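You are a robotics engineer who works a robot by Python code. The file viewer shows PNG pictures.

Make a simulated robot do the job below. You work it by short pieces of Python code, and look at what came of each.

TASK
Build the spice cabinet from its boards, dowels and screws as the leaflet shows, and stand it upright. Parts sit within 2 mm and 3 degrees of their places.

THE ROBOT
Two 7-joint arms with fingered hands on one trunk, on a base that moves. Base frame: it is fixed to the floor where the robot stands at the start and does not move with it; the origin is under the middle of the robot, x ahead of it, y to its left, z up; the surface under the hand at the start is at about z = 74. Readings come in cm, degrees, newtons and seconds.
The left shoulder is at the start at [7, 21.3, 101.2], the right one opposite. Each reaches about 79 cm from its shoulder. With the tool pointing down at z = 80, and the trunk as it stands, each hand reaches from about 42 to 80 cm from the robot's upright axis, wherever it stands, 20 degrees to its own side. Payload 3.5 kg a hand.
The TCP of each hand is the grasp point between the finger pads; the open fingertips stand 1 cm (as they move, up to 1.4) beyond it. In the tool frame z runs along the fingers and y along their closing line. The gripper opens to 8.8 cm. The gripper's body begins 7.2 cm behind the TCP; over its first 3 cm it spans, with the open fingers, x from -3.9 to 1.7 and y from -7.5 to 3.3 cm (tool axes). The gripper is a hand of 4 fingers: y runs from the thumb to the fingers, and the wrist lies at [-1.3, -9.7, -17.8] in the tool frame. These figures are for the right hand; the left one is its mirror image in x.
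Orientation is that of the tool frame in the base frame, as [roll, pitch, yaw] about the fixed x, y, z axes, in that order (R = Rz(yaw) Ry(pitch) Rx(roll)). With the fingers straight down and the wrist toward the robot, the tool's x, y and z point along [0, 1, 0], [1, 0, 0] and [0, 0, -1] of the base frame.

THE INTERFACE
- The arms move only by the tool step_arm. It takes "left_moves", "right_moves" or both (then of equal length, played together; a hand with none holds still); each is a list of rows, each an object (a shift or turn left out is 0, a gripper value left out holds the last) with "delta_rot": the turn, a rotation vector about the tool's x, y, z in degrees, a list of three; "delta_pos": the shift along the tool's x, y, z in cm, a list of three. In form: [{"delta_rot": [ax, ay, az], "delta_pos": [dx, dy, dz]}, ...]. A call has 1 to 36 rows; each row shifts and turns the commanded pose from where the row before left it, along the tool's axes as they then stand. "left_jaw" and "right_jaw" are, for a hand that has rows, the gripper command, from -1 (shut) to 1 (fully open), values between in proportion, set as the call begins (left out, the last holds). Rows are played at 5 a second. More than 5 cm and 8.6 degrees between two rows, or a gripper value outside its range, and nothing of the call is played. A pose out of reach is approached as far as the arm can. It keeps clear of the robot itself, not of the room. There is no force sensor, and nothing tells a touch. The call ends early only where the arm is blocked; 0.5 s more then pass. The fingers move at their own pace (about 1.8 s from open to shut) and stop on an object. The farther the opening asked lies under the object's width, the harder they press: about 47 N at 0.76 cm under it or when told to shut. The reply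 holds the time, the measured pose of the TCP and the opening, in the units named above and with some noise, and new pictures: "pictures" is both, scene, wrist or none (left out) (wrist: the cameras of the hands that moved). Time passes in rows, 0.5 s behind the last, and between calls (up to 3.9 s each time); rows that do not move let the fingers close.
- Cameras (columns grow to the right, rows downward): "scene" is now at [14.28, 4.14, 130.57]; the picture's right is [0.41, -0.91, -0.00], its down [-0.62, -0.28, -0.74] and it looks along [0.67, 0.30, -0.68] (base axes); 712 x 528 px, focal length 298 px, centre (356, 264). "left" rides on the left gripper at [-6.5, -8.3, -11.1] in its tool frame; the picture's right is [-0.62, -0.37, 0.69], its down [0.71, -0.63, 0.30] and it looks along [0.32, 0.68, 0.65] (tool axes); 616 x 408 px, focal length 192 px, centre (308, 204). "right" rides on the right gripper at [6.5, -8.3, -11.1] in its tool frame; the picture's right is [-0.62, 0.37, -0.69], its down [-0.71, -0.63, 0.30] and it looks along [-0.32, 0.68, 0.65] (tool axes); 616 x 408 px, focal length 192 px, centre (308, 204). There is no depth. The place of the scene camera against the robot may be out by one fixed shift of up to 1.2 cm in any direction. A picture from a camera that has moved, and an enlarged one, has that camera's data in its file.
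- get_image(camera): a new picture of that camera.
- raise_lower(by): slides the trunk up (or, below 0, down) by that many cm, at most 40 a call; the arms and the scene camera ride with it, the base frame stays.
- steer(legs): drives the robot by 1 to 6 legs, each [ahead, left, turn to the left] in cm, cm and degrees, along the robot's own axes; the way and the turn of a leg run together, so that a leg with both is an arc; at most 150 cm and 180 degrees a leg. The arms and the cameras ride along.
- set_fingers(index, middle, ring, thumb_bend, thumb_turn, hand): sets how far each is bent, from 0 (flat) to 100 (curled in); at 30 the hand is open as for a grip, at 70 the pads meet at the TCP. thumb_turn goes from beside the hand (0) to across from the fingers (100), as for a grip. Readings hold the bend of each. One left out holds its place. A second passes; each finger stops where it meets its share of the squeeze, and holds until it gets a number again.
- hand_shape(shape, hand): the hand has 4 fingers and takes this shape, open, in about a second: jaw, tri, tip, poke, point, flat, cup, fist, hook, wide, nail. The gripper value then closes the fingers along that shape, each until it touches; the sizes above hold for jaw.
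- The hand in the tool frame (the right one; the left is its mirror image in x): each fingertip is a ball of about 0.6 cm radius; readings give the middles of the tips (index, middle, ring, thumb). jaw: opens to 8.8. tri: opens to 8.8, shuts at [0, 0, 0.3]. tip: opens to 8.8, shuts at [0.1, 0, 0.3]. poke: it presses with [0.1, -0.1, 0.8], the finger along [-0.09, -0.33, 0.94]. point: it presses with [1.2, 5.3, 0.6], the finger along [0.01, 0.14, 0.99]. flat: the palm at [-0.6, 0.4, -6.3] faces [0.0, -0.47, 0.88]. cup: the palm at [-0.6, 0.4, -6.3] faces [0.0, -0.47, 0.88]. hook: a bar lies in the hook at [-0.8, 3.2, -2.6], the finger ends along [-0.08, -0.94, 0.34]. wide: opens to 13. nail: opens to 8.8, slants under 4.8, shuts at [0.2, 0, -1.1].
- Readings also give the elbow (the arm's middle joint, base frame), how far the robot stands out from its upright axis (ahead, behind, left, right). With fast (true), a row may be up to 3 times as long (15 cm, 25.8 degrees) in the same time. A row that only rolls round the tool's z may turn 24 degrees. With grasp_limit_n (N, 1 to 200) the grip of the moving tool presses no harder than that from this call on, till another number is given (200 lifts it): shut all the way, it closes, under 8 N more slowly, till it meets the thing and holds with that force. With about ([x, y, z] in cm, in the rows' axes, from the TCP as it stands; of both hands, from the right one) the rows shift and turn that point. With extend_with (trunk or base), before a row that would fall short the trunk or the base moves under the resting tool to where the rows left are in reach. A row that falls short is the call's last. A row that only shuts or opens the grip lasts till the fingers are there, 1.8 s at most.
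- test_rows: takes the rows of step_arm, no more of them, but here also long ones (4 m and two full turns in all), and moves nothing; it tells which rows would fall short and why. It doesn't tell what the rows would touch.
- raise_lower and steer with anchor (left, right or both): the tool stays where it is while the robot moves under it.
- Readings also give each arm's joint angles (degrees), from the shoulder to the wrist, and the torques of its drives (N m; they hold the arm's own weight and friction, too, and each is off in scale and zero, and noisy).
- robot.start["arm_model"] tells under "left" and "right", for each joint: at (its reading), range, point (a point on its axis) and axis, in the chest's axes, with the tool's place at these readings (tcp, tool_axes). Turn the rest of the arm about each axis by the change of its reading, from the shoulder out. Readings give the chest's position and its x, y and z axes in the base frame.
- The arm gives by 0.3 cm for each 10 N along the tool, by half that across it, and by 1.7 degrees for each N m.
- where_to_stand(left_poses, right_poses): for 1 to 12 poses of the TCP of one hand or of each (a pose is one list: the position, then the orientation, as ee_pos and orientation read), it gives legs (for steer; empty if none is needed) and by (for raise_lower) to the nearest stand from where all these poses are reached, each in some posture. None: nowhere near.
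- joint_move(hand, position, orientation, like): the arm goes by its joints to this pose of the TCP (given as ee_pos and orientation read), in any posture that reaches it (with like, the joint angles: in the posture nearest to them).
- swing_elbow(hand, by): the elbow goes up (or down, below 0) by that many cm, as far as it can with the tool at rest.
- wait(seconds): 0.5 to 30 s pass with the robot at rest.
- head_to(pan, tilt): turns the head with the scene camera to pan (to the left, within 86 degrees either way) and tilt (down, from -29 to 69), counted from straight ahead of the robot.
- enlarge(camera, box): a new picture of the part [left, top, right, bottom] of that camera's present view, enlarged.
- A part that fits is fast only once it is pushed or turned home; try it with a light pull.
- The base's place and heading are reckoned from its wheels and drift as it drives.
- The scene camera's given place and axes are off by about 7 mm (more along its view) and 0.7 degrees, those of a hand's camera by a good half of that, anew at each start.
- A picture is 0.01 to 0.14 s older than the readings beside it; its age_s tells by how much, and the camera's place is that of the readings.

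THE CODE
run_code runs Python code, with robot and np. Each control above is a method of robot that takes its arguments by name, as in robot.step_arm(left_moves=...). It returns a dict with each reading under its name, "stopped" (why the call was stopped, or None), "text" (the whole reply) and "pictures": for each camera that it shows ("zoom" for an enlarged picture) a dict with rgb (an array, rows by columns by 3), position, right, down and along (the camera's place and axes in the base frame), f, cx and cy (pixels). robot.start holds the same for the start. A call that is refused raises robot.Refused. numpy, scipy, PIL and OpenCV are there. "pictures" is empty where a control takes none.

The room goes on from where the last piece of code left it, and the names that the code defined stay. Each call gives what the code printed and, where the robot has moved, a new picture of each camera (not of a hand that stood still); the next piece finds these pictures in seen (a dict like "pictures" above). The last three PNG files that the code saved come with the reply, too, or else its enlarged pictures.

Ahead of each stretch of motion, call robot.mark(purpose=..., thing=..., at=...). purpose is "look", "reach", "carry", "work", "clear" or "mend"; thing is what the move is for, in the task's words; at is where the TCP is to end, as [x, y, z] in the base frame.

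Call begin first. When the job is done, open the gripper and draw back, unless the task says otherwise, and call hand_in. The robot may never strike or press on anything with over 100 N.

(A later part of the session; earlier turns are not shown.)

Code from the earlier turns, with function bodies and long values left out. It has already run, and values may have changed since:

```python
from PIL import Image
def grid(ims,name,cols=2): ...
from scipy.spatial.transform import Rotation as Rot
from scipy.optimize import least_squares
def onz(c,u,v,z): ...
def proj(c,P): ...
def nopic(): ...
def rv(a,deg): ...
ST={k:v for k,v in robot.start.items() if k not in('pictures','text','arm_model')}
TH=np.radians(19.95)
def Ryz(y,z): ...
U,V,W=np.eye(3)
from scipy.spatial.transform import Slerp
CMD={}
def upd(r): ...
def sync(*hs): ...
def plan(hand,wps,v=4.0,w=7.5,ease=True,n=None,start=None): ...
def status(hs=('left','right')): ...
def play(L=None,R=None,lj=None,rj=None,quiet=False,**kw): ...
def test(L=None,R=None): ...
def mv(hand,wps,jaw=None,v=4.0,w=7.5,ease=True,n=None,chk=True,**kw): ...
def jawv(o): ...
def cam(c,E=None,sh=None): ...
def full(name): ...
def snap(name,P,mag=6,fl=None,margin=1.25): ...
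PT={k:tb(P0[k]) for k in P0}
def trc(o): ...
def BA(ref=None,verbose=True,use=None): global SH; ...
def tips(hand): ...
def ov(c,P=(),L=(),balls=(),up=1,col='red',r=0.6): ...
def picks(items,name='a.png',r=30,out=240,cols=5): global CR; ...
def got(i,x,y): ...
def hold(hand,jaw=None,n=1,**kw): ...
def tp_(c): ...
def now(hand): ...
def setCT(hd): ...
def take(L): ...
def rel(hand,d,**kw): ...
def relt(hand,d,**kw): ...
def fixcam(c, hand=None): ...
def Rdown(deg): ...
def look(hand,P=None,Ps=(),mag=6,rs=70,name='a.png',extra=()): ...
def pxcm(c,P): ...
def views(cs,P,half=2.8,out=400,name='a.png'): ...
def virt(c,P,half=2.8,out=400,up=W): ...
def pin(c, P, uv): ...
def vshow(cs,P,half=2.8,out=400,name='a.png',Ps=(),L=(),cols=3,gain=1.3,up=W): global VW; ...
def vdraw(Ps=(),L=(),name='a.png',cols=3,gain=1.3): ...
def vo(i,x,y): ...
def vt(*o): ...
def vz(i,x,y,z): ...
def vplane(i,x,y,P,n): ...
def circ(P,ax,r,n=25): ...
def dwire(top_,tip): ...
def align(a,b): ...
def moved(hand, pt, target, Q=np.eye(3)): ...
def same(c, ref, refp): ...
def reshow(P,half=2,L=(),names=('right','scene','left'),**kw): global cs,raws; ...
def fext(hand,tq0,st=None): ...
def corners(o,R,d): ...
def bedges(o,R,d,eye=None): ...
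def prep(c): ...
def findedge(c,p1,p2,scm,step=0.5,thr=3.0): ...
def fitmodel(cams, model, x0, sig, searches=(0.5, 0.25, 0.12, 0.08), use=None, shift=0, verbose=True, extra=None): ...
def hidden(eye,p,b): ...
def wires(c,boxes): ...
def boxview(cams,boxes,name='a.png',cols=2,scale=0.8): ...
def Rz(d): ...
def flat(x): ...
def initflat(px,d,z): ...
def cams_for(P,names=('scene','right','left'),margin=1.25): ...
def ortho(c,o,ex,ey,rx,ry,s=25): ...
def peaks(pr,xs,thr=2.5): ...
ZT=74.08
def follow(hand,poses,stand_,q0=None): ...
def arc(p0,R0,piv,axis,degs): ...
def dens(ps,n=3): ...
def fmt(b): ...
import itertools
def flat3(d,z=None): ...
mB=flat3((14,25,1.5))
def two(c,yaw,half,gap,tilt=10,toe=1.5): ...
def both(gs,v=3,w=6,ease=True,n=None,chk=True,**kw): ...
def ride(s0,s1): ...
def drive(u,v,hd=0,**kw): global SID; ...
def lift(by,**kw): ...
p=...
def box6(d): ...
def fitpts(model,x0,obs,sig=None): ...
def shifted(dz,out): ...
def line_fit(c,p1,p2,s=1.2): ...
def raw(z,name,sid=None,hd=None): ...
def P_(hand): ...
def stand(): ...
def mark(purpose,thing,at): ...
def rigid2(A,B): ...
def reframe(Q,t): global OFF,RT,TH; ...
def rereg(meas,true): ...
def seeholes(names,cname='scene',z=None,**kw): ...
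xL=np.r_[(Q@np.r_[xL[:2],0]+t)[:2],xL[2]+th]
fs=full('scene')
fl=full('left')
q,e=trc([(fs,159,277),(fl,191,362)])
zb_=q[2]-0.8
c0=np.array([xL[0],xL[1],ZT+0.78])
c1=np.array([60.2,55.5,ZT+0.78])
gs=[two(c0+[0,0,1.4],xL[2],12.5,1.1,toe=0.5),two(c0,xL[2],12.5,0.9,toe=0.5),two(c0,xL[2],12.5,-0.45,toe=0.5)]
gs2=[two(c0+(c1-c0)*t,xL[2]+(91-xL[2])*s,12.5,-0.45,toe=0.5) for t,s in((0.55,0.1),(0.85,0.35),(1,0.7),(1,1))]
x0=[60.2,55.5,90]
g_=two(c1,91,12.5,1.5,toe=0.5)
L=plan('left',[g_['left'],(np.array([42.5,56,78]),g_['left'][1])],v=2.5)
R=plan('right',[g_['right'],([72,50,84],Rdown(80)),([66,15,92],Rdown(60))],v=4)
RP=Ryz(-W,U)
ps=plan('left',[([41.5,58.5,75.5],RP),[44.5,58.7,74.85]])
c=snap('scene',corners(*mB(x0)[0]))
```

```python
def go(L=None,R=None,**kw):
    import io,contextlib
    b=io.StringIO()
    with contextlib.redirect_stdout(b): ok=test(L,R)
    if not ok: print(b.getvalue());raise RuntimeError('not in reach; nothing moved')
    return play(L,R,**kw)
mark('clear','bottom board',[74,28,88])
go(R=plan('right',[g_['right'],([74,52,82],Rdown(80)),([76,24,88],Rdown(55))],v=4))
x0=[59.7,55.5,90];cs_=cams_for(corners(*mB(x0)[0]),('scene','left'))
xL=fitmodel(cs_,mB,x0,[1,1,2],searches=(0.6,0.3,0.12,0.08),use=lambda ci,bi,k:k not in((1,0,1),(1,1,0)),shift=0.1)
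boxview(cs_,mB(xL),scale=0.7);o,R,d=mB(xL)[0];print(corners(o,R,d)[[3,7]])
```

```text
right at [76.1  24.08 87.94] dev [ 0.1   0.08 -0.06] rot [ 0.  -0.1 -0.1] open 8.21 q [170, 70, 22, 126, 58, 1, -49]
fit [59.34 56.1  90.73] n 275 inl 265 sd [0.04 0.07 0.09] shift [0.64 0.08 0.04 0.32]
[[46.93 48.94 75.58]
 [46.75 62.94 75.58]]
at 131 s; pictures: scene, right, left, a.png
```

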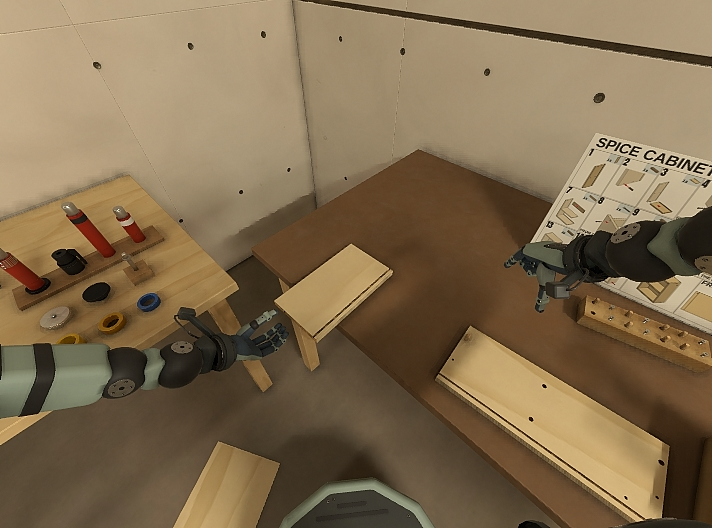

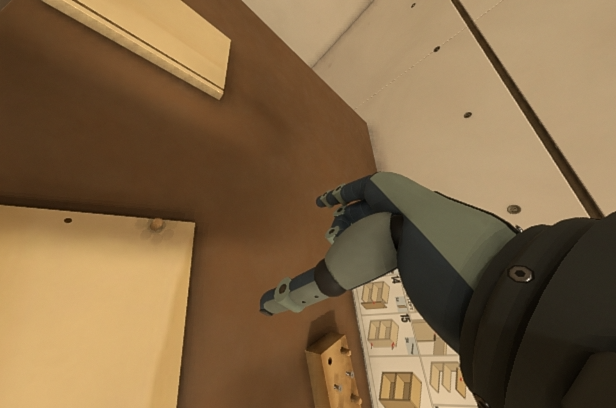

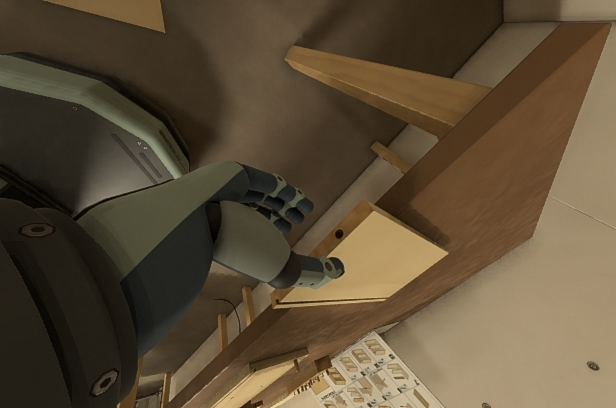

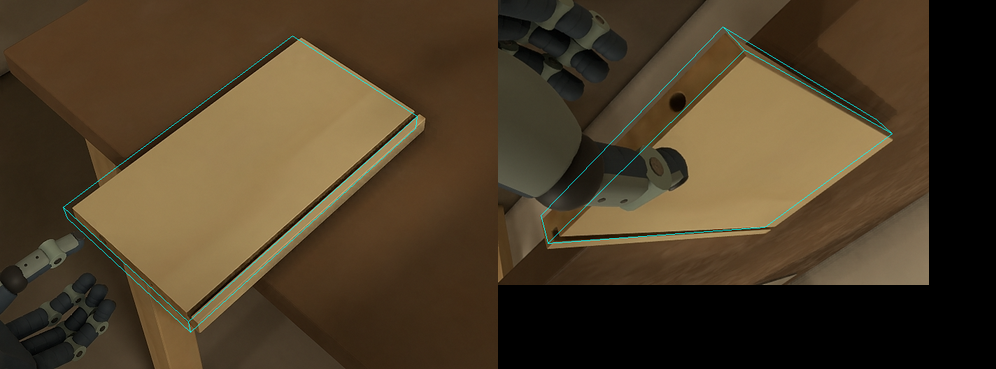

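```python
def fitmodel(cams,model,x0,sig,searches=(0.5,0.25,0.12,0.08),use=None,shift=0,verbose=True,extra=None):
    x=np.array(x0,float);x0=x.copy();nx=len(x);sh=np.zeros(2*len(cams));sig=np.array(sig,float)
    for s in searches:
        M=[]
        for ci,c in enumerate(cams):
            prep(c);cc=dict(c);cc['cx']+=sh[2*ci];cc['cy']+=sh[2*ci+1];eye=cam(c)['position'];bx=model(x)
            for bi,b in enumerate(bx):
                for p1,p2,key in bedges(*b,eye):
                    if use and not use(ci,bi,key): continue
                    f=findedge(cc,p1,p2,s)
                    f=[a for a in f if not any(hidden(eye,p1+a[0]*(p2-p1),ob_) for bj,ob_ in enumerate(bx) if bj!=bi)]
                    if len(f)>=2: M.append((ci,bi,key,*[np.array([a[j] for a in f]) for j in range(4)]))
        K=[cam(c) for c in cams];sc=np.array([np.median(np.concatenate([m[6] for m in M if m[0]==ci] or [[0.03]])) for ci in range(len(cams))]);sd=max(0.03,s/4)
        def res(y):
            ed=[{k:(a,b) for a,b,k in bedges(*bb)} for bb in model(y[:nx])];r=[]
            for ci,bi,key,t,e,nr,k in M:
                a,b=ed[bi][key];q=((proj(K[ci],a+np.outer(t,b-a))+y[nx+2*ci:nx+2*ci+2]-e)*nr).sum(1)*k/sd
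                r.append(np.sign(q)*np.sqrt(np.log1p(q*q))*np.sqrt(3/max(3,len(t))))
            r.append((y[:nx]-x0)/sig);r.append(y[nx:]*np.repeat(sc,2)/max(shift,1e-5))
            if extra: r.append(extra(y[:nx]))
            return np.concatenate(r)
        so=least_squares(res,np.r_[x,sh],x_scale='jac');x=so.x[:nx];sh=so.x[nx:]
    ed=[{k:(a,b) for a,b,k in bedges(*bb)} for bb in model(x)]
    r=np.concatenate([((proj(K[ci],ed[bi][key][0]+np.outer(t,ed[bi][key][1]-ed[bi][key][0]))+sh[2*ci:2*ci+2]-e)*nr).sum(1)*k for ci,bi,key,t,e,nr,k in M])
    if verbose: print('fit',x,'n',len(r),'inl',(np.abs(r)<0.05).sum(),'edges',len(M),'sd',np.sqrt(np.diag(np.linalg.pinv(so.jac.T@so.jac)))[:nx],'shift',sh*np.repeat(sc,2) if shift else '')
    fitmodel.sh=sh
    return x
NG=lambda ci,bi,k:k not in((1,0,1),(1,1,0))
xL=fitmodel(cs_[:1],mB,[59.8,55.5,90.5],[1,1,2],searches=(0.4,0.2,0.1),use=NG)
o,R,d=mB(xL)[0];gp=o+R@[14-3.9,25-3.1,0.75];print(gp)
mv('left',[(gp,Ryz(-W,-R[:,1]))],v=2)
hold('left',-1,grasp_limit_n=200);print(ST['left_fingertips'],ST['left_bend'])
mark('carry','bottom board',[68,26,99])
piv=o+R@[7,0,0];p0,R0=CMD['left'];A_=arc(p0,R0,piv,R[:,0],[8,16])
mv('left',A_,v=1.5,w=4);print(ST['left_fingertips'])
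cs_=cams_for(corners(o,R,d),('scene','left'),margin=1.6);Q=rv(R[:,0],16);boxview(cs_,[(piv+Q@(o-piv),Q@R,d)],scale=0.7)
```

```text
fit [59.7  55.55 90.54] n 179 inl 179 edges 8 sd [0.01 0.01 0.06] shift 
[50.27 58.56 74.83]
left at [50.39 58.68 74.7 ] dev [ 0.11  0.12 -0.13] rot [0.1 0.1 0.1] open 4.53 q [106, 42, 34, 115, -9, 17, 95]
left at [50.37 58.71 74.71] dev [ 0.09  0.15 -0.12] rot [ 0.4  0.2 -0.1] open 0.44 q [106, 42, 34, 115, -9, 17, 95]
[[-0.54, 0.97, 0.32], [1.1, 1.03, 0.32], [2.33, 0.95, -0.03], [-0.1, -1.09, 0.22]] [66.0, 67.0, 67.0, 65.0, 100.0]
left at [51.3  58.7  80.85] dev [-0.03  0.13  0.01] rot [-0.1  0.2 -0.1] open 0.37 q [126, 33, 37, 116, 17, 4, 119]
[[-0.54, 0.97, 0.32], [1.06, 0.95, 0.31], [2.29, 0.76, 0.04], [-0.32, -1.02, 0.18]]
at 136 s; pictures: scene, left, a.png
```

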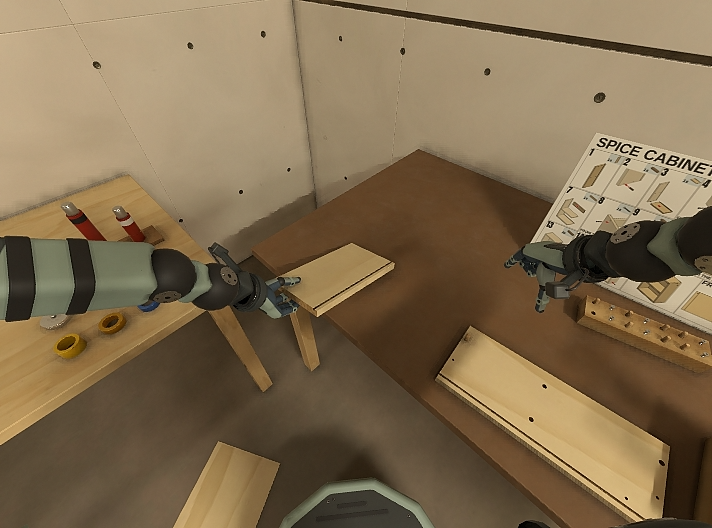

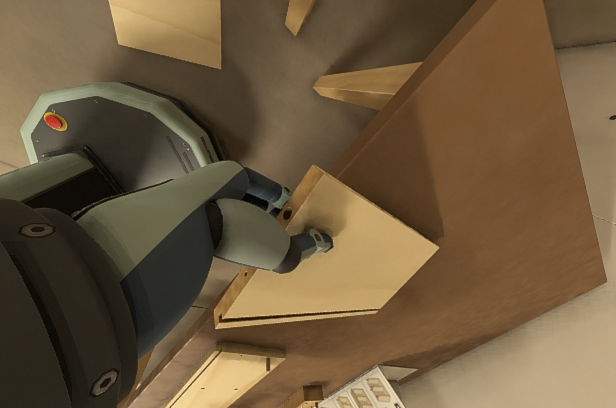

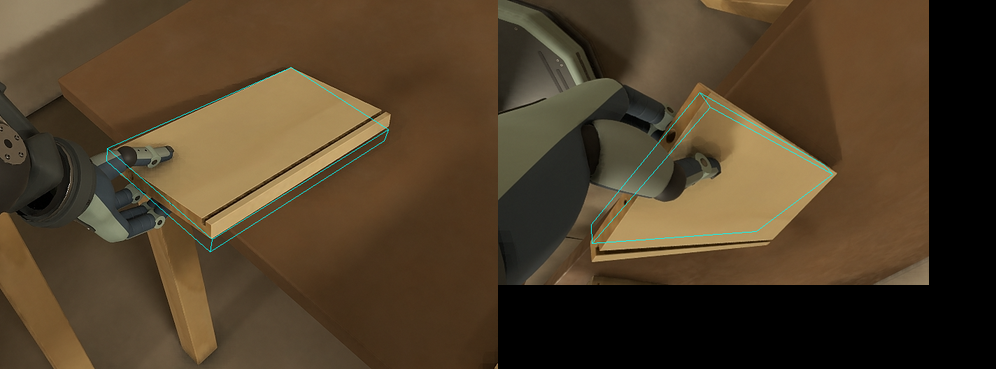

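```python
Cb=(corners(o,R,d)-p0)@R0   # board corners in the tool frame
ax_=R[:,0];pa,Ra=arc(p0,R0,piv,ax_,[32])[0]
Rf=Rdown(90);g_=Slerp([0,1],Rot.from_matrix([Ra,Rf]));wps=[(pa+[0,0,0.3],Ra)]
for t in(0.25,0.5,0.75,1):
    Rt=g_(t).as_matrix();low=(Cb@Rt.T)[:,2].min();wps.append((np.array([pa[0]+3*t,pa[1]-8*t,ZT-low+1+5*t]),Rt))
ps=plan('left',wps,v=3,w=5);print([round((p+Cb@Q.T)[:,2].min()-ZT,1) for p,Q in ps]);print(fmt(follow('left',ps,stand(),np.array(ST['left_joint angles']))),ps[-1][0])
go(ps);print(ST['left_fingertips'])
p,R=P_('left');cs_=cams_for(p+Cb@R.T,margin=1.4)
HB=(R0.T@(o-p0),R0.T@mB(xL)[0][1]);bx=(p+R@HB[0],R@HB[1],d);boxview(cs_,[bx],cols=3,scale=0.75)
```

```text
[np.float64(0.1), np.float64(0.2), np.float64(0.3), np.float64(0.4), np.float64(0.9), np.float64(1.3), np.float64(1.7), np.float64(2.0), np.float64(2.2), np.float64(2.5), np.float64(2.7), np.float64(3.0), np.float64(3.2), np.float64(3.4), np.float64(3.6), np.float64(3.9), np.float64(4.2), np.float64(4.5), np.float64(4.7), np.float64(4.8), np.float64(4.9), np.float64(5.0), np.float64(5.3), np.float64(5.6), np.float64(5.9), np.float64(6.0)]
-2.3 q [152, -22, 39, 66, 70, -51, 22] el [30, 35, 124] [ 57.    50.6  101.98]
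test: left hand would fall short: row 19, 20, 21, 22, 23, 24, 25 (row 19: the arm would meet the robot's body; short by 0.6 cm and 5.0 degrees; the last pose is in reach with the trunk moved by 20.0 cm; with extend_with the robot looks for a place from which the rows are in reach)

Traceback (most recent call last):
  File "code69", line 8, in <module>
    go(ps);print(ST['left_fingertips'])
    ~~^^^^
  File "code67", line 6, in go
    if not ok: print(b.getvalue());raise RuntimeError('not in reach; nothing moved')
                                   ^^^^^^^^^^^^^^^^^^^^^^^^^^^^^^^^^^^^^^^^^^^^^^^^^
RuntimeError: not in reach; nothing moved
at 136 s; pictures: scene
```

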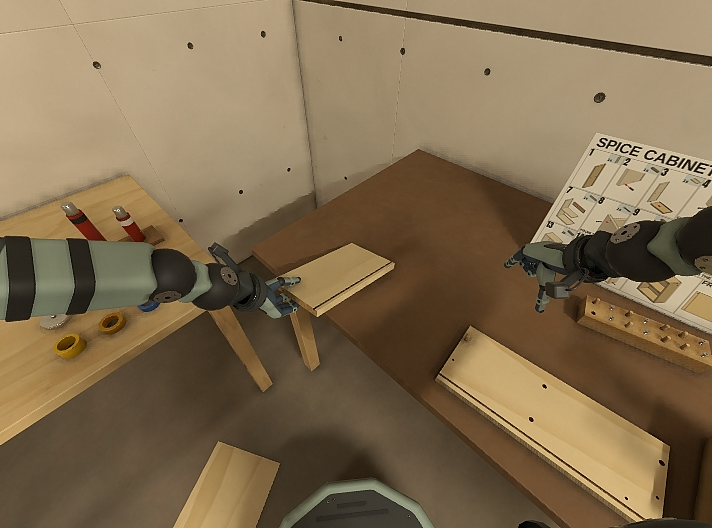

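```python
qL=np.array([120,10,30,80,50,-20,50.]);out=[]
for su,sv,hd,sz in itertools.product((18,24),(-12,-4,4),(10,30,45),(113,124)):
    b=follow('left',[(np.array([68,26.4,102.]),Rdown(90)),(np.array([68,26.4,97.5]),Rdown(90))],(su,sv,hd,sz),qL);out.append((b[0],(su,sv,hd,sz),fmt(b)))
for r in sorted(out,key=lambda a:-a[0])[:6]: print(r[1:])
for sz in(101,110,118):
  for dv in(0,5):
    wps=[(pa+[0,0,0.3],Ra)]
    for t in(0.25,0.5,0.75,1):
        Rt=g_(t).as_matrix();low=(Cb@Rt.T)[:,2].min();wps.append((np.array([pa[0]+1*t,pa[1]+dv*t,ZT-low+1+5*t]),Rt))
    ps=plan('left',wps,v=3,w=5);print(sz,dv,fmt(follow('left',ps,stand()[:3]+(sz,),np.array(ST['left_joint angles']))))
nopic()
```

```text
((24, -12, 10, 124), '25.0 q [124, 5, 17, 99, 56, -13, 65] el [52, 16, 138]')
((18, -12, 10, 124), '23.5 q [117, 1, 15, 80, 56, -21, 57] el [48, 14, 135]')
((24, -12, 10, 113), '21.9 q [140, 4, 16, 102, 58, -25, 57] el [48, 15, 134]')
((18, -12, 10, 113), '21.2 q [132, -1, 13, 82, 58, -32, 49] el [45, 13, 131]')
((24, -4, 10, 124), '19.8 q [123, -3, 25, 100, 60, -18, 74] el [53, 20, 138]')
((24, -4, 10, 113), '18.8 q [140, -3, 26, 103, 62, -30, 65] el [48, 19, 134]')
101 0 4.1 q [148, -19, 32, 67, 65, -46, 18] el [30, 38, 123]
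101 5 4.7 q [143, -18, 23, 59, 61, -48, 14] el [31, 40, 122]
110 0 9.2 q [140, -14, 40, 78, 65, -30, 29] el [31, 41, 130]
110 5 10.8 q [136, -12, 34, 71, 63, -30, 22] el [31, 43, 129]
118 0 10.3 q [130, -13, 41, 82, 65, -19, 36] el [33, 44, 135]
118 5 12.8 q [127, -10, 36, 75, 62, -19, 28] el [32, 46, 133]
at 136 s; pictures: n.png
```

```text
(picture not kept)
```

```python
p_before=P_('left')[0];lift(17,anchor='left');print(P_('left')[0]-p_before);sync('right')
wps=[(pa+[0,0,0.3],Ra)]
for t in(0.25,0.5,0.75,1):
    Rt=g_(t).as_matrix();low=(Cb@Rt.T)[:,2].min();wps.append((np.array([pa[0]+1*t,pa[1]+4*t,ZT-low+1+6*t]),Rt))
go(plan('left',wps,v=3,w=5));print(ST['left_fingertips'])
p,R=P_('left');cs_=cams_for(p+Cb@R.T,margin=1.4)
HB=(R0.T@(o-p0),R0.T@mB(xL)[0][1]);bx=(p+R@HB[0],R@HB[1],d);boxview(cs_,[bx],cols=3,scale=0.75)
```

```text
stand [ 21.93  13.37  47.85 118.  ] None
[ 0.09 -0.03 -0.06]
left at [ 55.05  62.51 102.98] dev [ 0.05 -0.09  0.  ] rot [ 0.2  0.1 -0.2] open 0.32 q [134, -16, 28, 80, 51, -26, 37]
[[-0.41, 0.97, 0.32], [0.83, 0.94, 0.27], [2.25, 0.85, -0.1], [-0.07, -1.04, 0.19]]
at 145 s; pictures: scene, right, left, a.png
```

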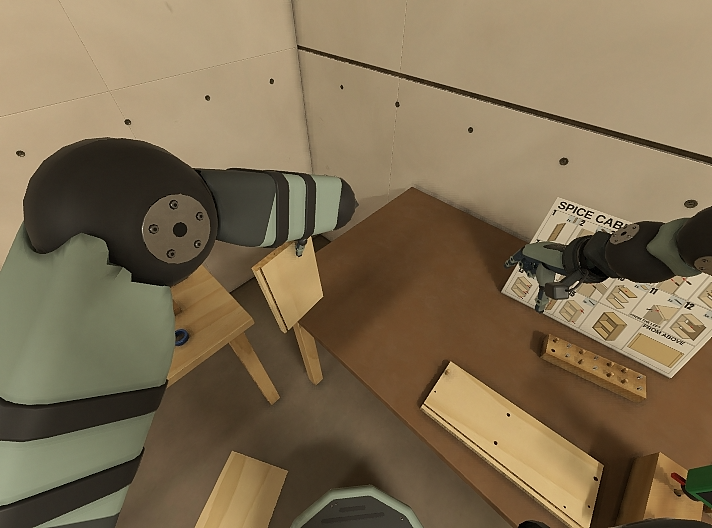

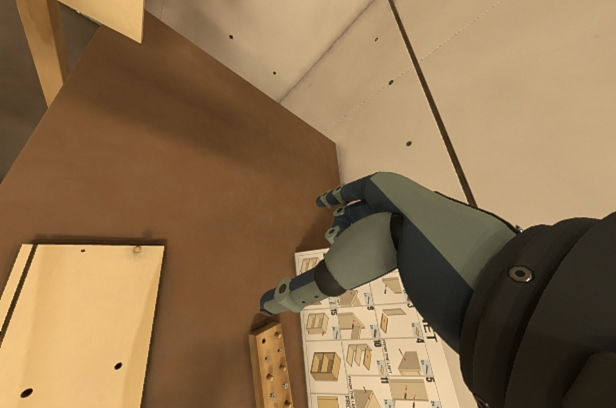

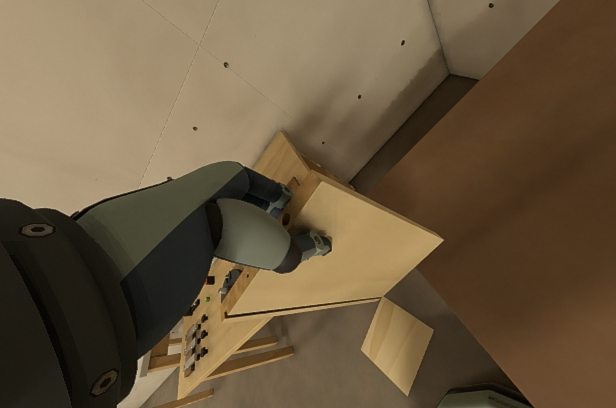

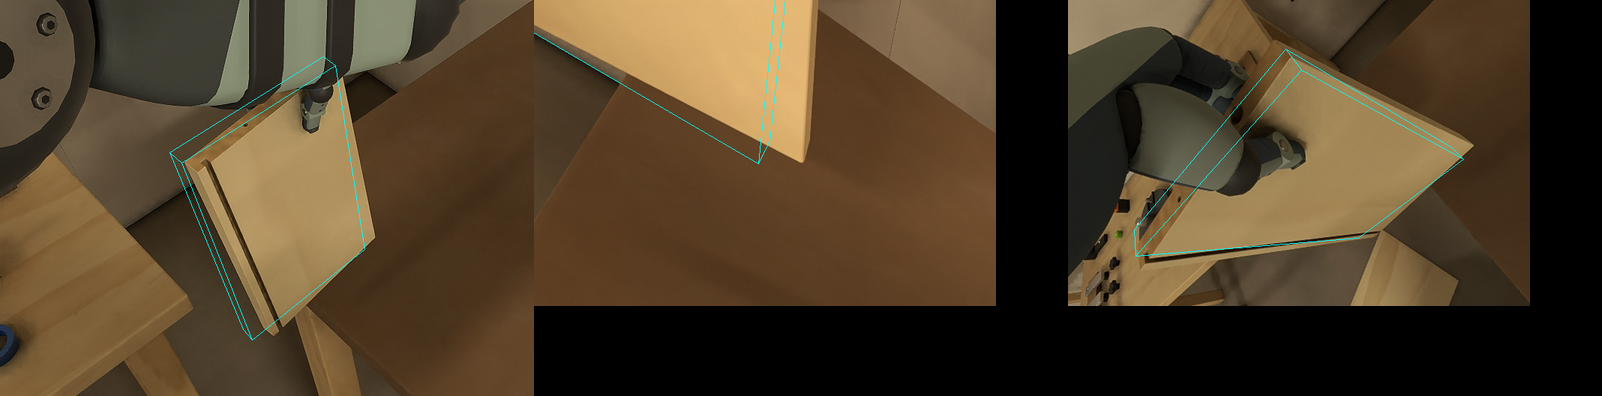

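```python
drive(21,-8,15)
upd(robot.head_to(pan=20,tilt=50));sync('right');status()
m=seeholes(['A_sB','A_d1','A_d2','A_dT','A_sT','A_sR'],search=2);print(m.keys())
nopic()
```

```text
stand [ 20.82  -7.87  15.25 118.27] None
left at [ 75.56  15.43 103.01] dev [ 0.36 -0.35  0.03] rot [ 0.1  0.  -0.2] open 0.32 q [130, -12, 35, 77, 61, -21, 32]
right at [ 72.36 -28.59 105.12] dev [0. 0. 0.] rot [0. 0. 0.] open 8.21 q [170, 70, 22, 126, 58, 1, -49]
dict_keys(['A_sB', 'A_d1', 'A_d2', 'A_dT', 'A_sT', 'A_sR'])
at 150 s; pictures: scene, right, left, n.png
```

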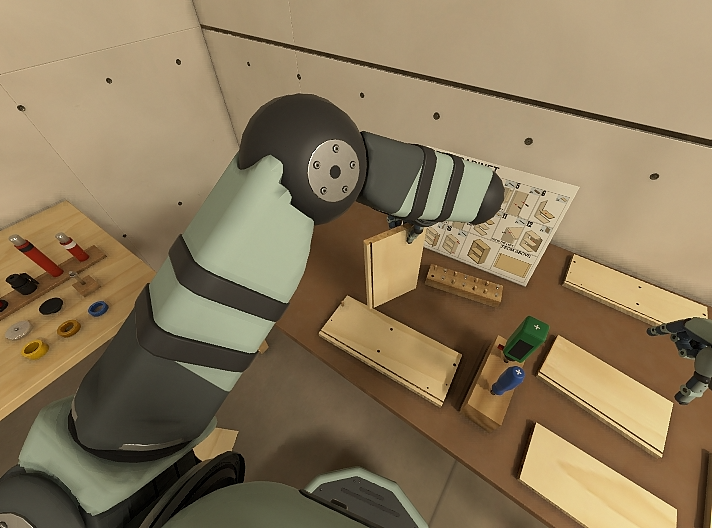

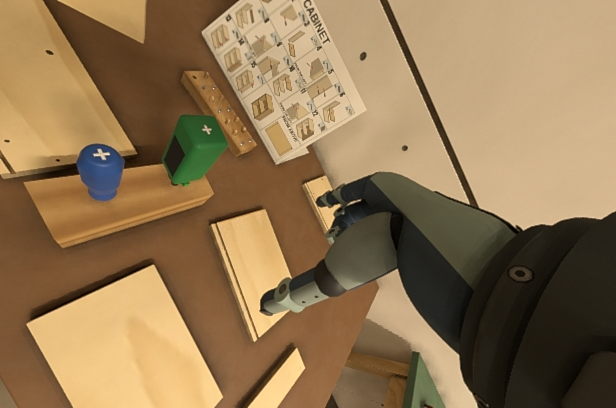

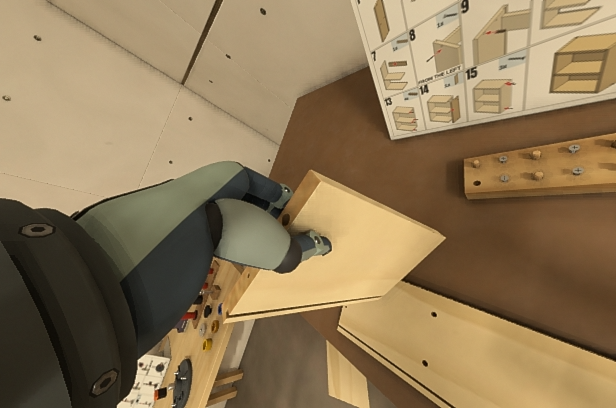

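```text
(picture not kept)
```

```python
rereg([m[k] for k in m],[PT[k] for k in m])
HC={'A_dB':(0,3.48,0.75),'A_sB':(0,9.0,0.75),'A_d1':(0,3.0,15.77),'A_d2':(0,10.08,15.77),'A_dT':(0,3.48,33.25),'A_sT':(0,9.0,33.25),'A_sR':(0,11.93,29.85)}
RC0=np.c_[W,-U,-V]
def cab_from(m,z):
    Q,t,th,e=rigid2([RC0@HC[k] for k in m],[m[k] for k in m]);print('cab yaw %.2f err %.2f'%(th,e));return np.r_[t[:2],z],Q@RC0
CAB=cab_from({k:PT[k] for k in HC},ZT+1.5);print(CAB)
PARTS={'A':((-1.5,0,0),(1.5,14,34)),'bot':((0,0,0),(25,14,1.5)),'shelf':((0,0,15.02),(25,12.3,1.5)),'top':((0,0,32.5),(25,14,1.5)),'rail':((0,11.18,27.4),(25,1.5,4.9)),'back':((-0.55,12.85,0.95),(26.1,0.3,32.1)),'B':((25,0,0),(1.5,14,34))}
def part(n,cab=None):
    o,R=cab or CAB;return (o+R@PARTS[n][0],R,np.array(PARTS[n][1],float))
def C2W(p,cab=None): o,R=cab or CAB;return o+np.array(p,float)@R.T
fs=full('scene');fl=full('left');p,R=P_('left')
mb=box6((25,14,1.5));mb.R0=Rz(ST['left_orientation'][2]-90-np.degrees(TH)-90)@RC0
x0=np.r_[p+mb.R0@[-9.4,3.1,0],0,0,0]
# corner index = 4*X+2*Y+Z
xb=fitpts(mb,x0,[(fl,5,323,177),(fl,4,312,170),(fl,1,446,237),(fl,3,381,300),(fl,7,225,323),(fs,7,367,245),(fs,3,370,309),(fs,1,416,287)],sig=[1,1,1,15,15,15])
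cs_=cams_for(corners(*mb(xb)[0]),('scene','left'),margin=1.2)
NG2=lambda ci,bi,k:k not in((0,1,1),)
xb=fitmodel(cs_,mb,xb,[.5,.5,.5,3,3,3],searches=(0.4,0.2,0.1),use=NG2,shift=0.1)
boxview(cs_,mb(xb),scale=0.9)
```

```text
rereg th -0.45 shift [ 0.53 -0.65  0.  ] err 0.02
cab yaw 3.37 err 0.08
(array([71.41, 27.33, 75.58]), array([[ 0.  , -1.  ,  0.06],
       [ 0.  , -0.06, -1.  ],
       [ 1.  ,  0.  ,  0.  ]]))
pts [74.24 15.39 93.73 -1.75 -3.38  4.98] 2.0
fit [74.05 15.29 94.   -1.38 -3.65  4.7 ] n 280 inl 261 edges 13 sd [0.06 0.08 0.05 0.1  0.1  0.18] shift [-0.06  0.1   0.01 -0.03]
at 150 s; pictures: a.png
```

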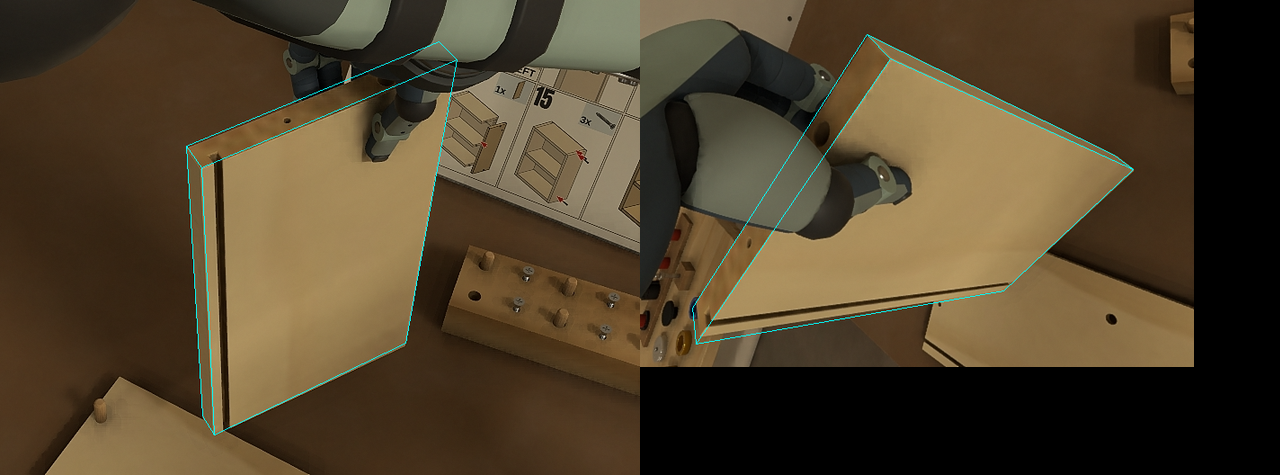

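```python
def carry(hand,now_,tgt): return moved(hand,now_[0],tgt[0],tgt[1]@now_[1].T)
def up(b,dx,cab=None): return (b[0]+(cab or CAB)[1]@np.array(dx,float),b[1],b[2])
tg=carry('left',mb(xb)[0],up(part('bot'),(2.6,0,0)))
go(plan('left',[(tg[0]+[0.5,-1,2.2],tg[1]),tg],v=3,w=5));upd(robot.wait(seconds=0.5))
def pair(name,dx,extra_parts=('A',)):
    # x: cabinet shift u,v,z,yaw ; part offset in cabinet axes (3) and its turn about the pivot (3)
    def m(x):
        o=CAB[0]+np.r_[x[0],x[1],x[2]];R=Rz(x[3])@CAB[1];cab=(o,R)
        b=part(name,cab);Q=R@Rot.from_rotvec(np.radians(x[7:10])).as_matrix()@R.T;pv=C2W(m.piv,cab)
        return [(pv+Q@(b[0]-pv)+R@x[4:7],Q@R,b[2])]+[part(n,cab) for n in extra_parts]
    m.piv=HC['A_dB'];return m,np.r_[0,0,0,0,dx,0,0,0]
def NGX(ci,bi,k): return True
mp,x0=pair('bot',(2.6,0,0))
cs_=[snap('scene',np.vstack([corners(*mp(x0)[0]),C2W((0,14,14))]),margin=1.15),snap('left',np.vstack([corners(*mp(x0)[0])[:4],C2W((0,14,10)),C2W((0,0,10))]),margin=1.3),snap('left',corners(*mp(x0)[0]),margin=1.15)]
UE=lambda ci,bi,k:k not in([(0,1,1)],[(2,1,1)])[bi]
xp=fitmodel(cs_,mp,x0,[.3,.3,.05,.5,.5,.5,.5,2,2,2],searches=(0.5,0.25,0.1),use=UE,shift=0.15)
def boxview(cams,boxes,name='a.png',cols=2,scale=0.8,sh=None):
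    ims=[]
    for i,c in enumerate(cams):
        if sh is not None: c=dict(c,cx=c['cx']+sh[2*i],cy=c['cy']+sh[2*i+1])
        im=ov(c,L=wires(c,boxes));ims.append(im.resize((int(im.width*scale),int(im.height*scale)),Image.LANCZOS))
    grid(ims,name,min(cols,len(ims)))
boxview(cs_[:2],mp(xp),scale=1,sh=fitmodel.sh)
```

```text
left at [67.15 26.99 99.73] dev [ 0.33 -0.27  0.24] rot [ 0.4  0.2 -0.4] open 0.32 q [129, -2, 28, 88, 68, -26, 50]
fit [ 0.16  0.05  0.04  0.14  2.57 -0.28 -0.14 -0.55  0.47  1.54] n 488 inl 422 edges 26 sd [0.07 0.07 0.04 0.1  0.05 0.02 0.03 0.15 0.1  0.1 ] shift [-0.16  0.13  0.1  -0.07  0.08 -0.06]
at 152 s; pictures: scene, left, a.png
```

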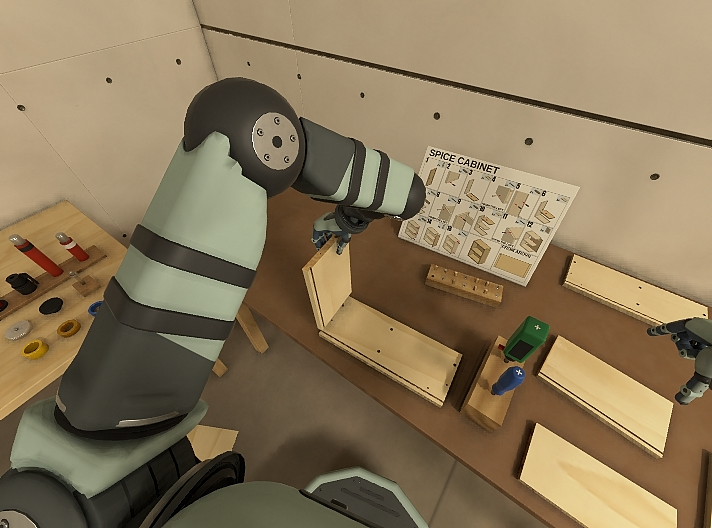

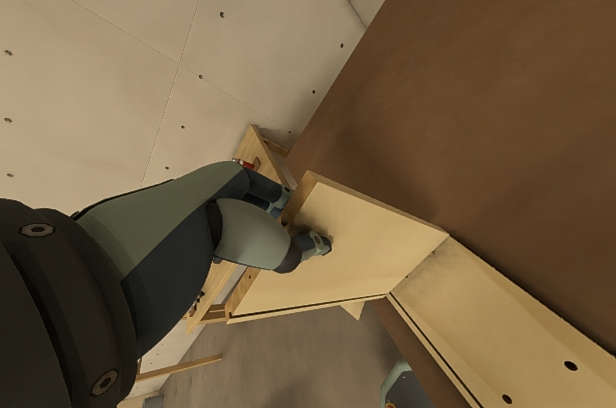

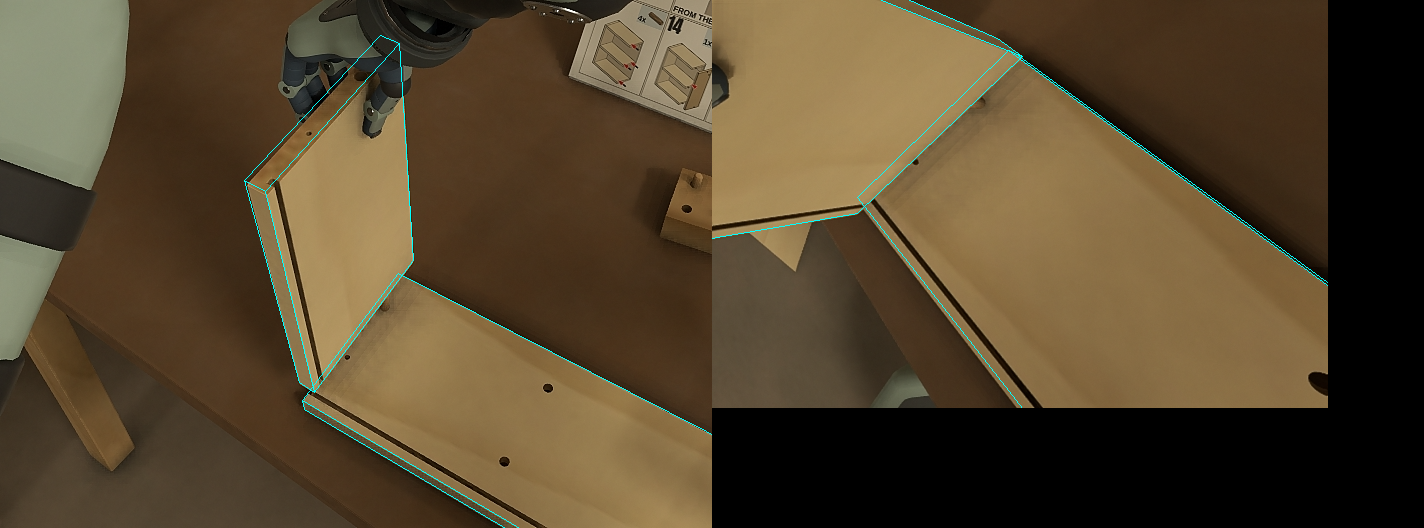

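```python
def cabof(x): return (CAB[0]+x[:3],Rz(x[3])@CAB[1])
def inhand(hand,b): p,R=P_(hand);return R.T@(b[0]-p),R.T@b[1]
h1=inhand('left',mp(xp)[0])
def measure(dx,name='a.png',searches=(0.4,0.2,0.1),show=True):
    global cs_,xp
    x0=np.r_[xp[:4],dx,0,0,0]
    cs_=[snap('scene',np.vstack([corners(*mp(x0)[0]),C2W((0,14,14))]),margin=1.15),snap('left',np.vstack([corners(*mp(x0)[0])[:4],C2W((0,14,10)),C2W((0,0,10))]),margin=1.3),snap('left',corners(*mp(x0)[0]),margin=1.15)]
    xp=fitmodel(cs_,mp,x0,[.3,.3,.05,.5,.5,.5,.5,2,2,2],searches=searches,use=UE,shift=0.15)
    if show: boxview(cs_[:2],mp(xp),scale=1,sh=fitmodel.sh,name=name)
mv('left',[carry('left',mp(xp)[0],up(part('bot',cabof(xp)),(2.2,0,0)))],n=3)
measure((2.2,0,0));h2=inhand('left',mp(xp)[0]);print(h2[0]-h1[0],np.degrees(Rot.from_matrix(h2[1]@h1[1].T).as_rotvec()))
```

```text
left at [67.58 26.59 99.2 ] dev [ 0.45 -0.38  0.05] rot [ 0.1 -0.1 -0.5] open 0.32 q [128, -3, 27, 85, 69, -28, 48]
fit [ 0.24  0.1   0.04  0.18  2.03 -0.34  0.07 -0.02 -0.11  0.85] n 453 inl 417 edges 20 sd [0.07 0.09 0.05 0.1  0.06 0.02 0.03 0.14 0.07 0.1 ] shift [-0.18  0.2   0.04 -0.04  0.02 -0.03]
[-0.17  0.16 -0.08] [-0.31 -0.46 -0.12]
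at 153 s; pictures: scene, left, a.png
```

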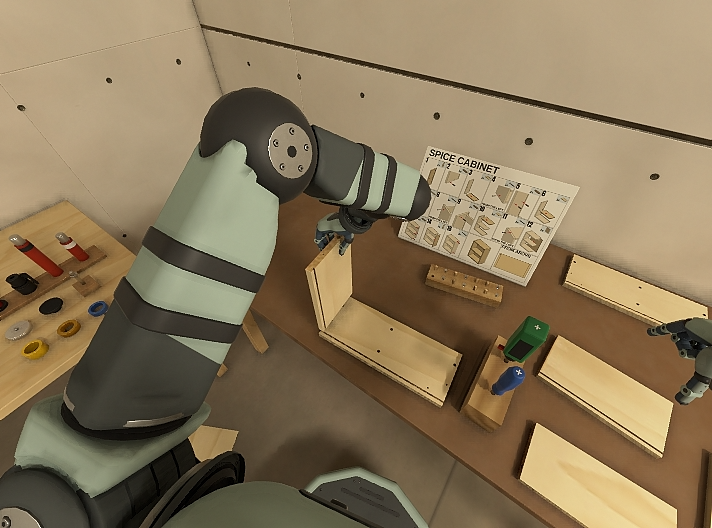

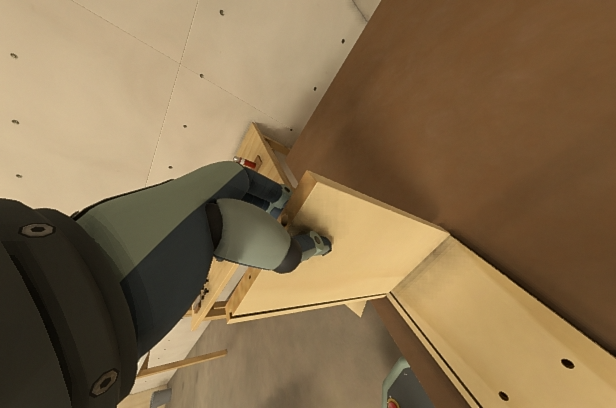

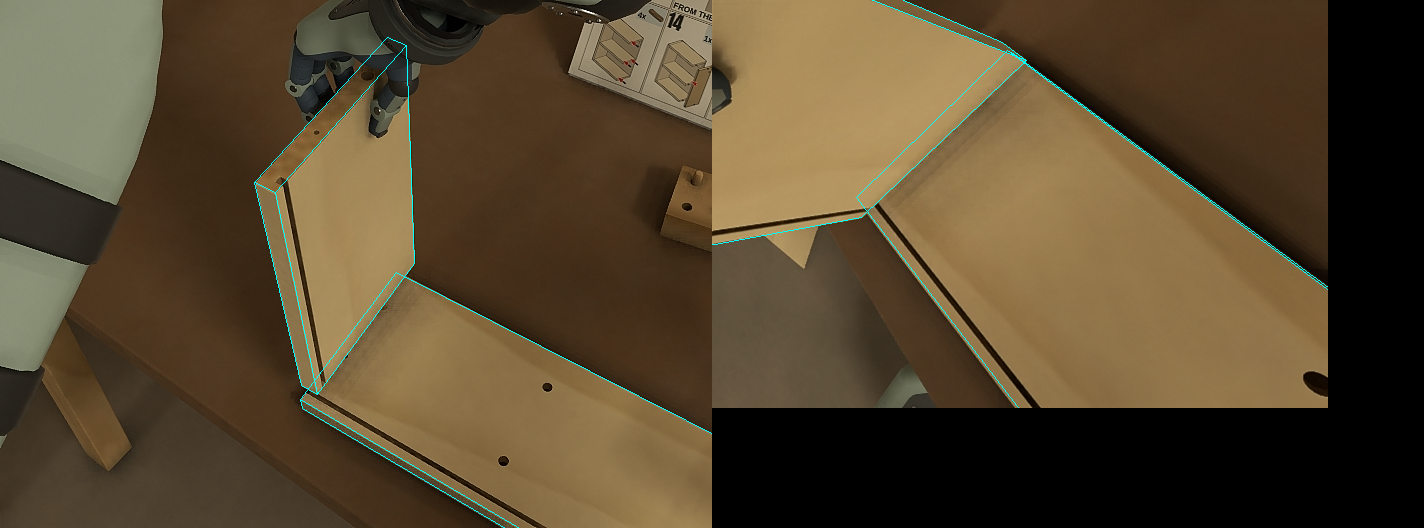

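```python
mark('work','bottom board',[68,26.4,97.5])
cb=cabof(xp);b=mp(xp)[0];tq0=np.array(ST['left_joint torques'])
w1=carry('left',b,up(part('bot',cb),(2.25,0.12,0)));w2=carry('left',b,up(part('bot',cb),(1.3,0.12,0)))
mid_=lambda a,b,t:(a[0]*(1-t)+b[0]*t,b[1])
play([w1,mid_(w1,w2,0.15),mid_(w1,w2,0.55),w2]);print(fext('left',tq0))
measure((1.6,0,0))
```

```text
left at [67.34 26.59 98.76] dev [ 0.36 -0.48  0.33] rot [ 0.2 -0.2 -0.4] open 0.32 q [126, -4, 27, 84, 69, -29, 48]
[-1.16 -0.7   7.46]
fit [ 0.14  0.03  0.07  0.21  1.68 -0.02  0.03  0.03 -0.08  0.21] n 487 inl 450 edges 26 sd [0.05 0.08 0.04 0.1  0.05 0.02 0.03 0.14 0.07 0.06] shift [-0.16  0.14 -0.06  0.03 -0.05  0.02]
at 154 s; pictures: scene, left, a.png
```

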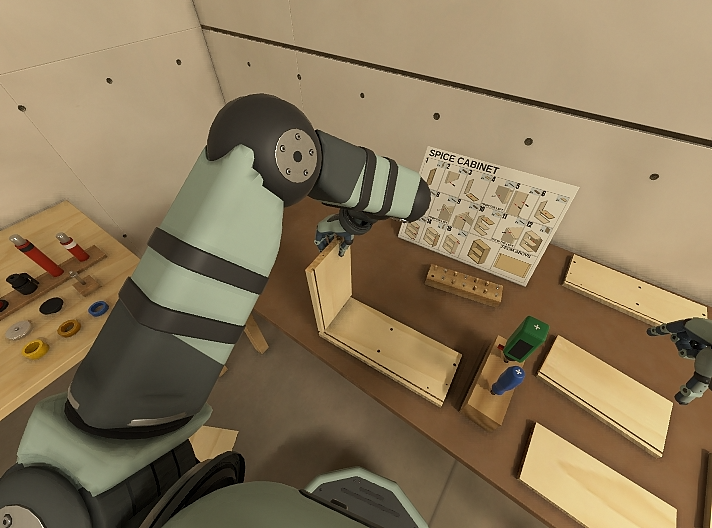

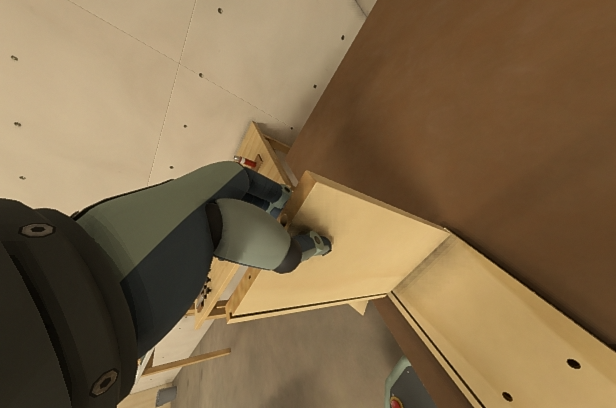

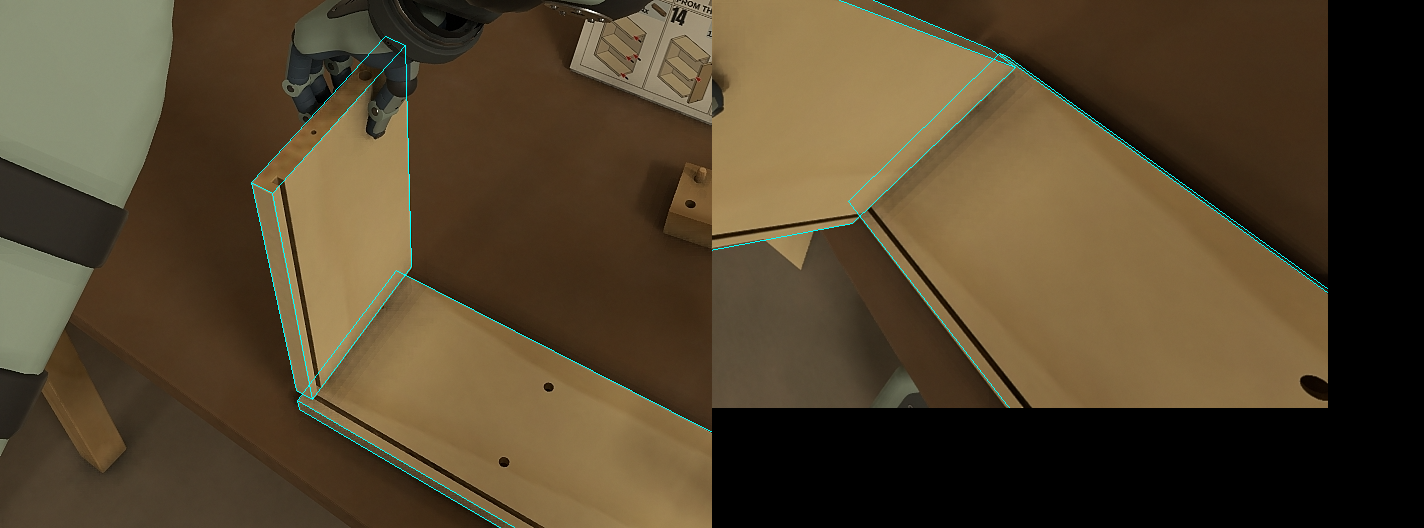

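```python
z0=P_('left')[0][2]
rel('left',[0,0,-1.4],v=0.35,ease=False);print(fext('left',tq0),z0-P_('left')[0][2])
F=fext('left',tq0)[2]
if F<25: rel('left',[0,0,-1.1],v=0.35,ease=False);print(fext('left',tq0),z0-P_('left')[0][2])
measure((max(0,1.68-(z0-P_('left')[0][2]))+0.2,0,0),searches=(0.6,0.3,0.1));print(ST['left_fingertips'])
```

```text
left at [67.52 26.81 98.2 ] dev [ 0.53 -0.25  1.17] rot [ 0.5 -0.4 -0.4] open 0.41 q [125, -4, 26, 83, 68, -28, 48]
[-1.71 -1.56 20.88] 0.5600000000000023
left at [67.34 26.72 97.36] dev [ 0.36 -0.35  1.43] rot [ 0.5 -0.4 -0.6] open 0.43 q [124, -4, 26, 83, 68, -27, 48]
[-3.22 -4.36 27.23] 1.4000000000000057
fit [ 0.13  0.07  0.07  0.19  0.44 -0.11 -0.07  3.87 -0.61 -1.16] n 184 inl 143 edges 20 sd [0.07 0.09 0.05 0.12 0.12 0.02 0.06 0.26 0.11 0.18] shift [-0.13  0.13  0.02 -0.08  0.11 -0.06]
[[-0.41, 0.97, 0.32], [0.94, 0.63, 0.05], [2.3, 0.37, -0.19], [-0.6, -1.08, 0.22]]
at 157 s; pictures: scene, left, a.png
```

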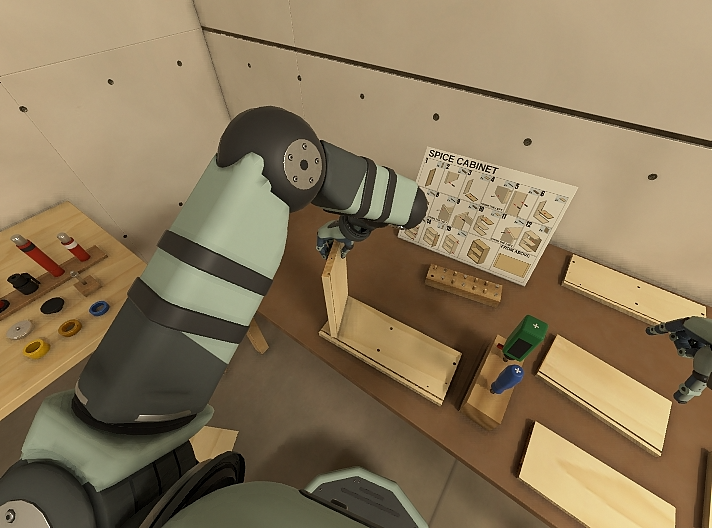

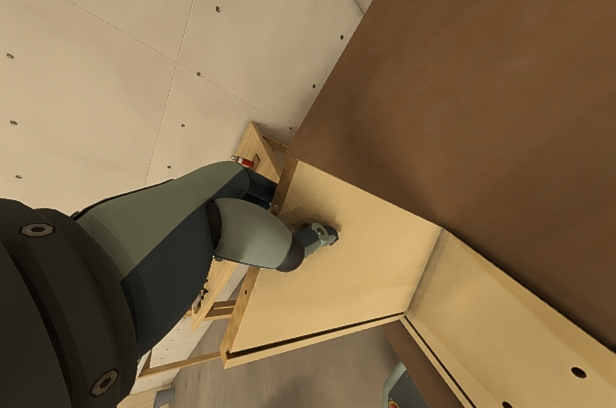

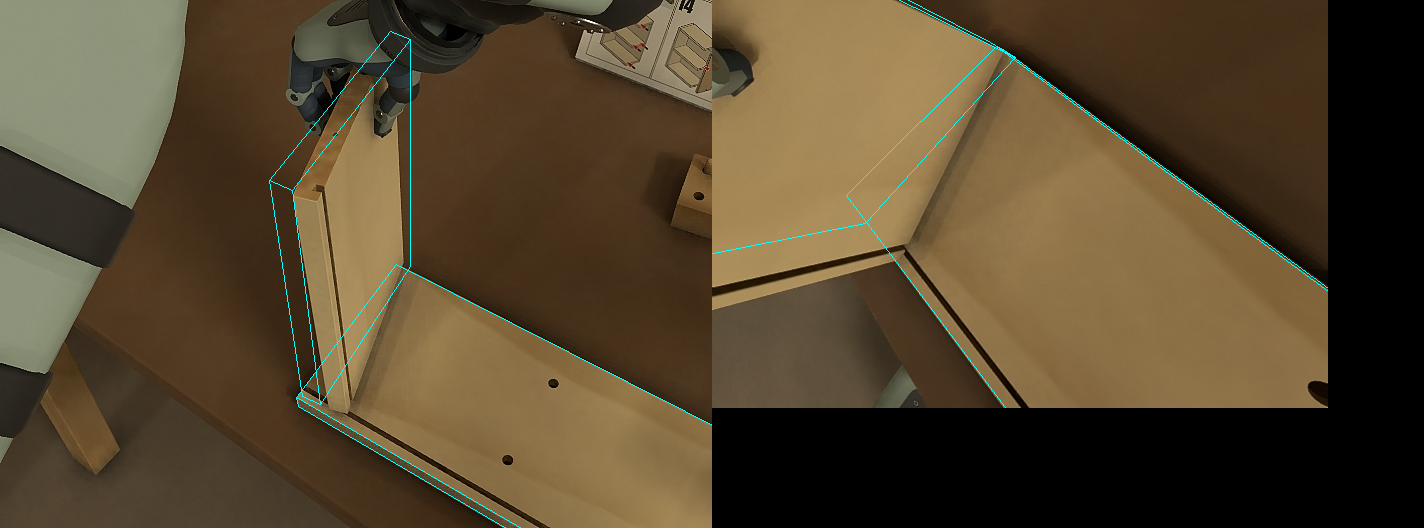

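```python
rel('left',[0,0,1.1],v=0.5,ease=False);print(fext('left',tq0),ST['left_fingertips'])
def measure(x,name='a.png',searches=(0.4,0.2,0.1),show=True,sig=(.3,.3,.05,.5,.5,.1,.1,3,1,1)):
    global cs_,xp
    x0=np.r_[xp[:4],x]
    cs_=[snap('scene',np.vstack([corners(*mp(x0)[0]),C2W((0,14,14))]),margin=1.15),snap('left',np.vstack([corners(*mp(x0)[0])[:4],C2W((0,14,10)),C2W((0,0,10))]),margin=1.3),snap('left',corners(*mp(x0)[0]),margin=1.15)]
    xp=fitmodel(cs_,mp,x0,sig,searches=searches,use=UE,shift=0.15)
    if show: boxview(cs_[:2],mp(xp),scale=1,sh=fitmodel.sh,name=name)
measure((0.4,0,0,14,0,0),searches=(1.0,0.6,0.3,0.1))
```

```text
left at [67.39 26.82 97.05] dev [ 0.41 -0.25  0.02] rot [ 0.4 -0.1 -0.6] open 0.31 q [124, -4, 26, 84, 68, -27, 49]
[ 0.44  0.76 -4.67] [[-0.26, 0.91, 0.26], [0.88, -0.1, -0.28], [2.08, -0.19, -0.34], [-2.02, -0.13, -0.3]]
fit [ 0.5   0.23  0.06 -0.51  0.79  0.15 -0.08 15.91 -0.09 -0.26] n 164 inl 107 edges 19 sd [0.08 0.11 0.05 0.17 0.07 0.03 0.04 0.24 0.1  0.14] shift [-0.02  0.12 -0.04 -0.17  0.09 -0.1 ]
at 160 s; pictures: scene, a.png
```

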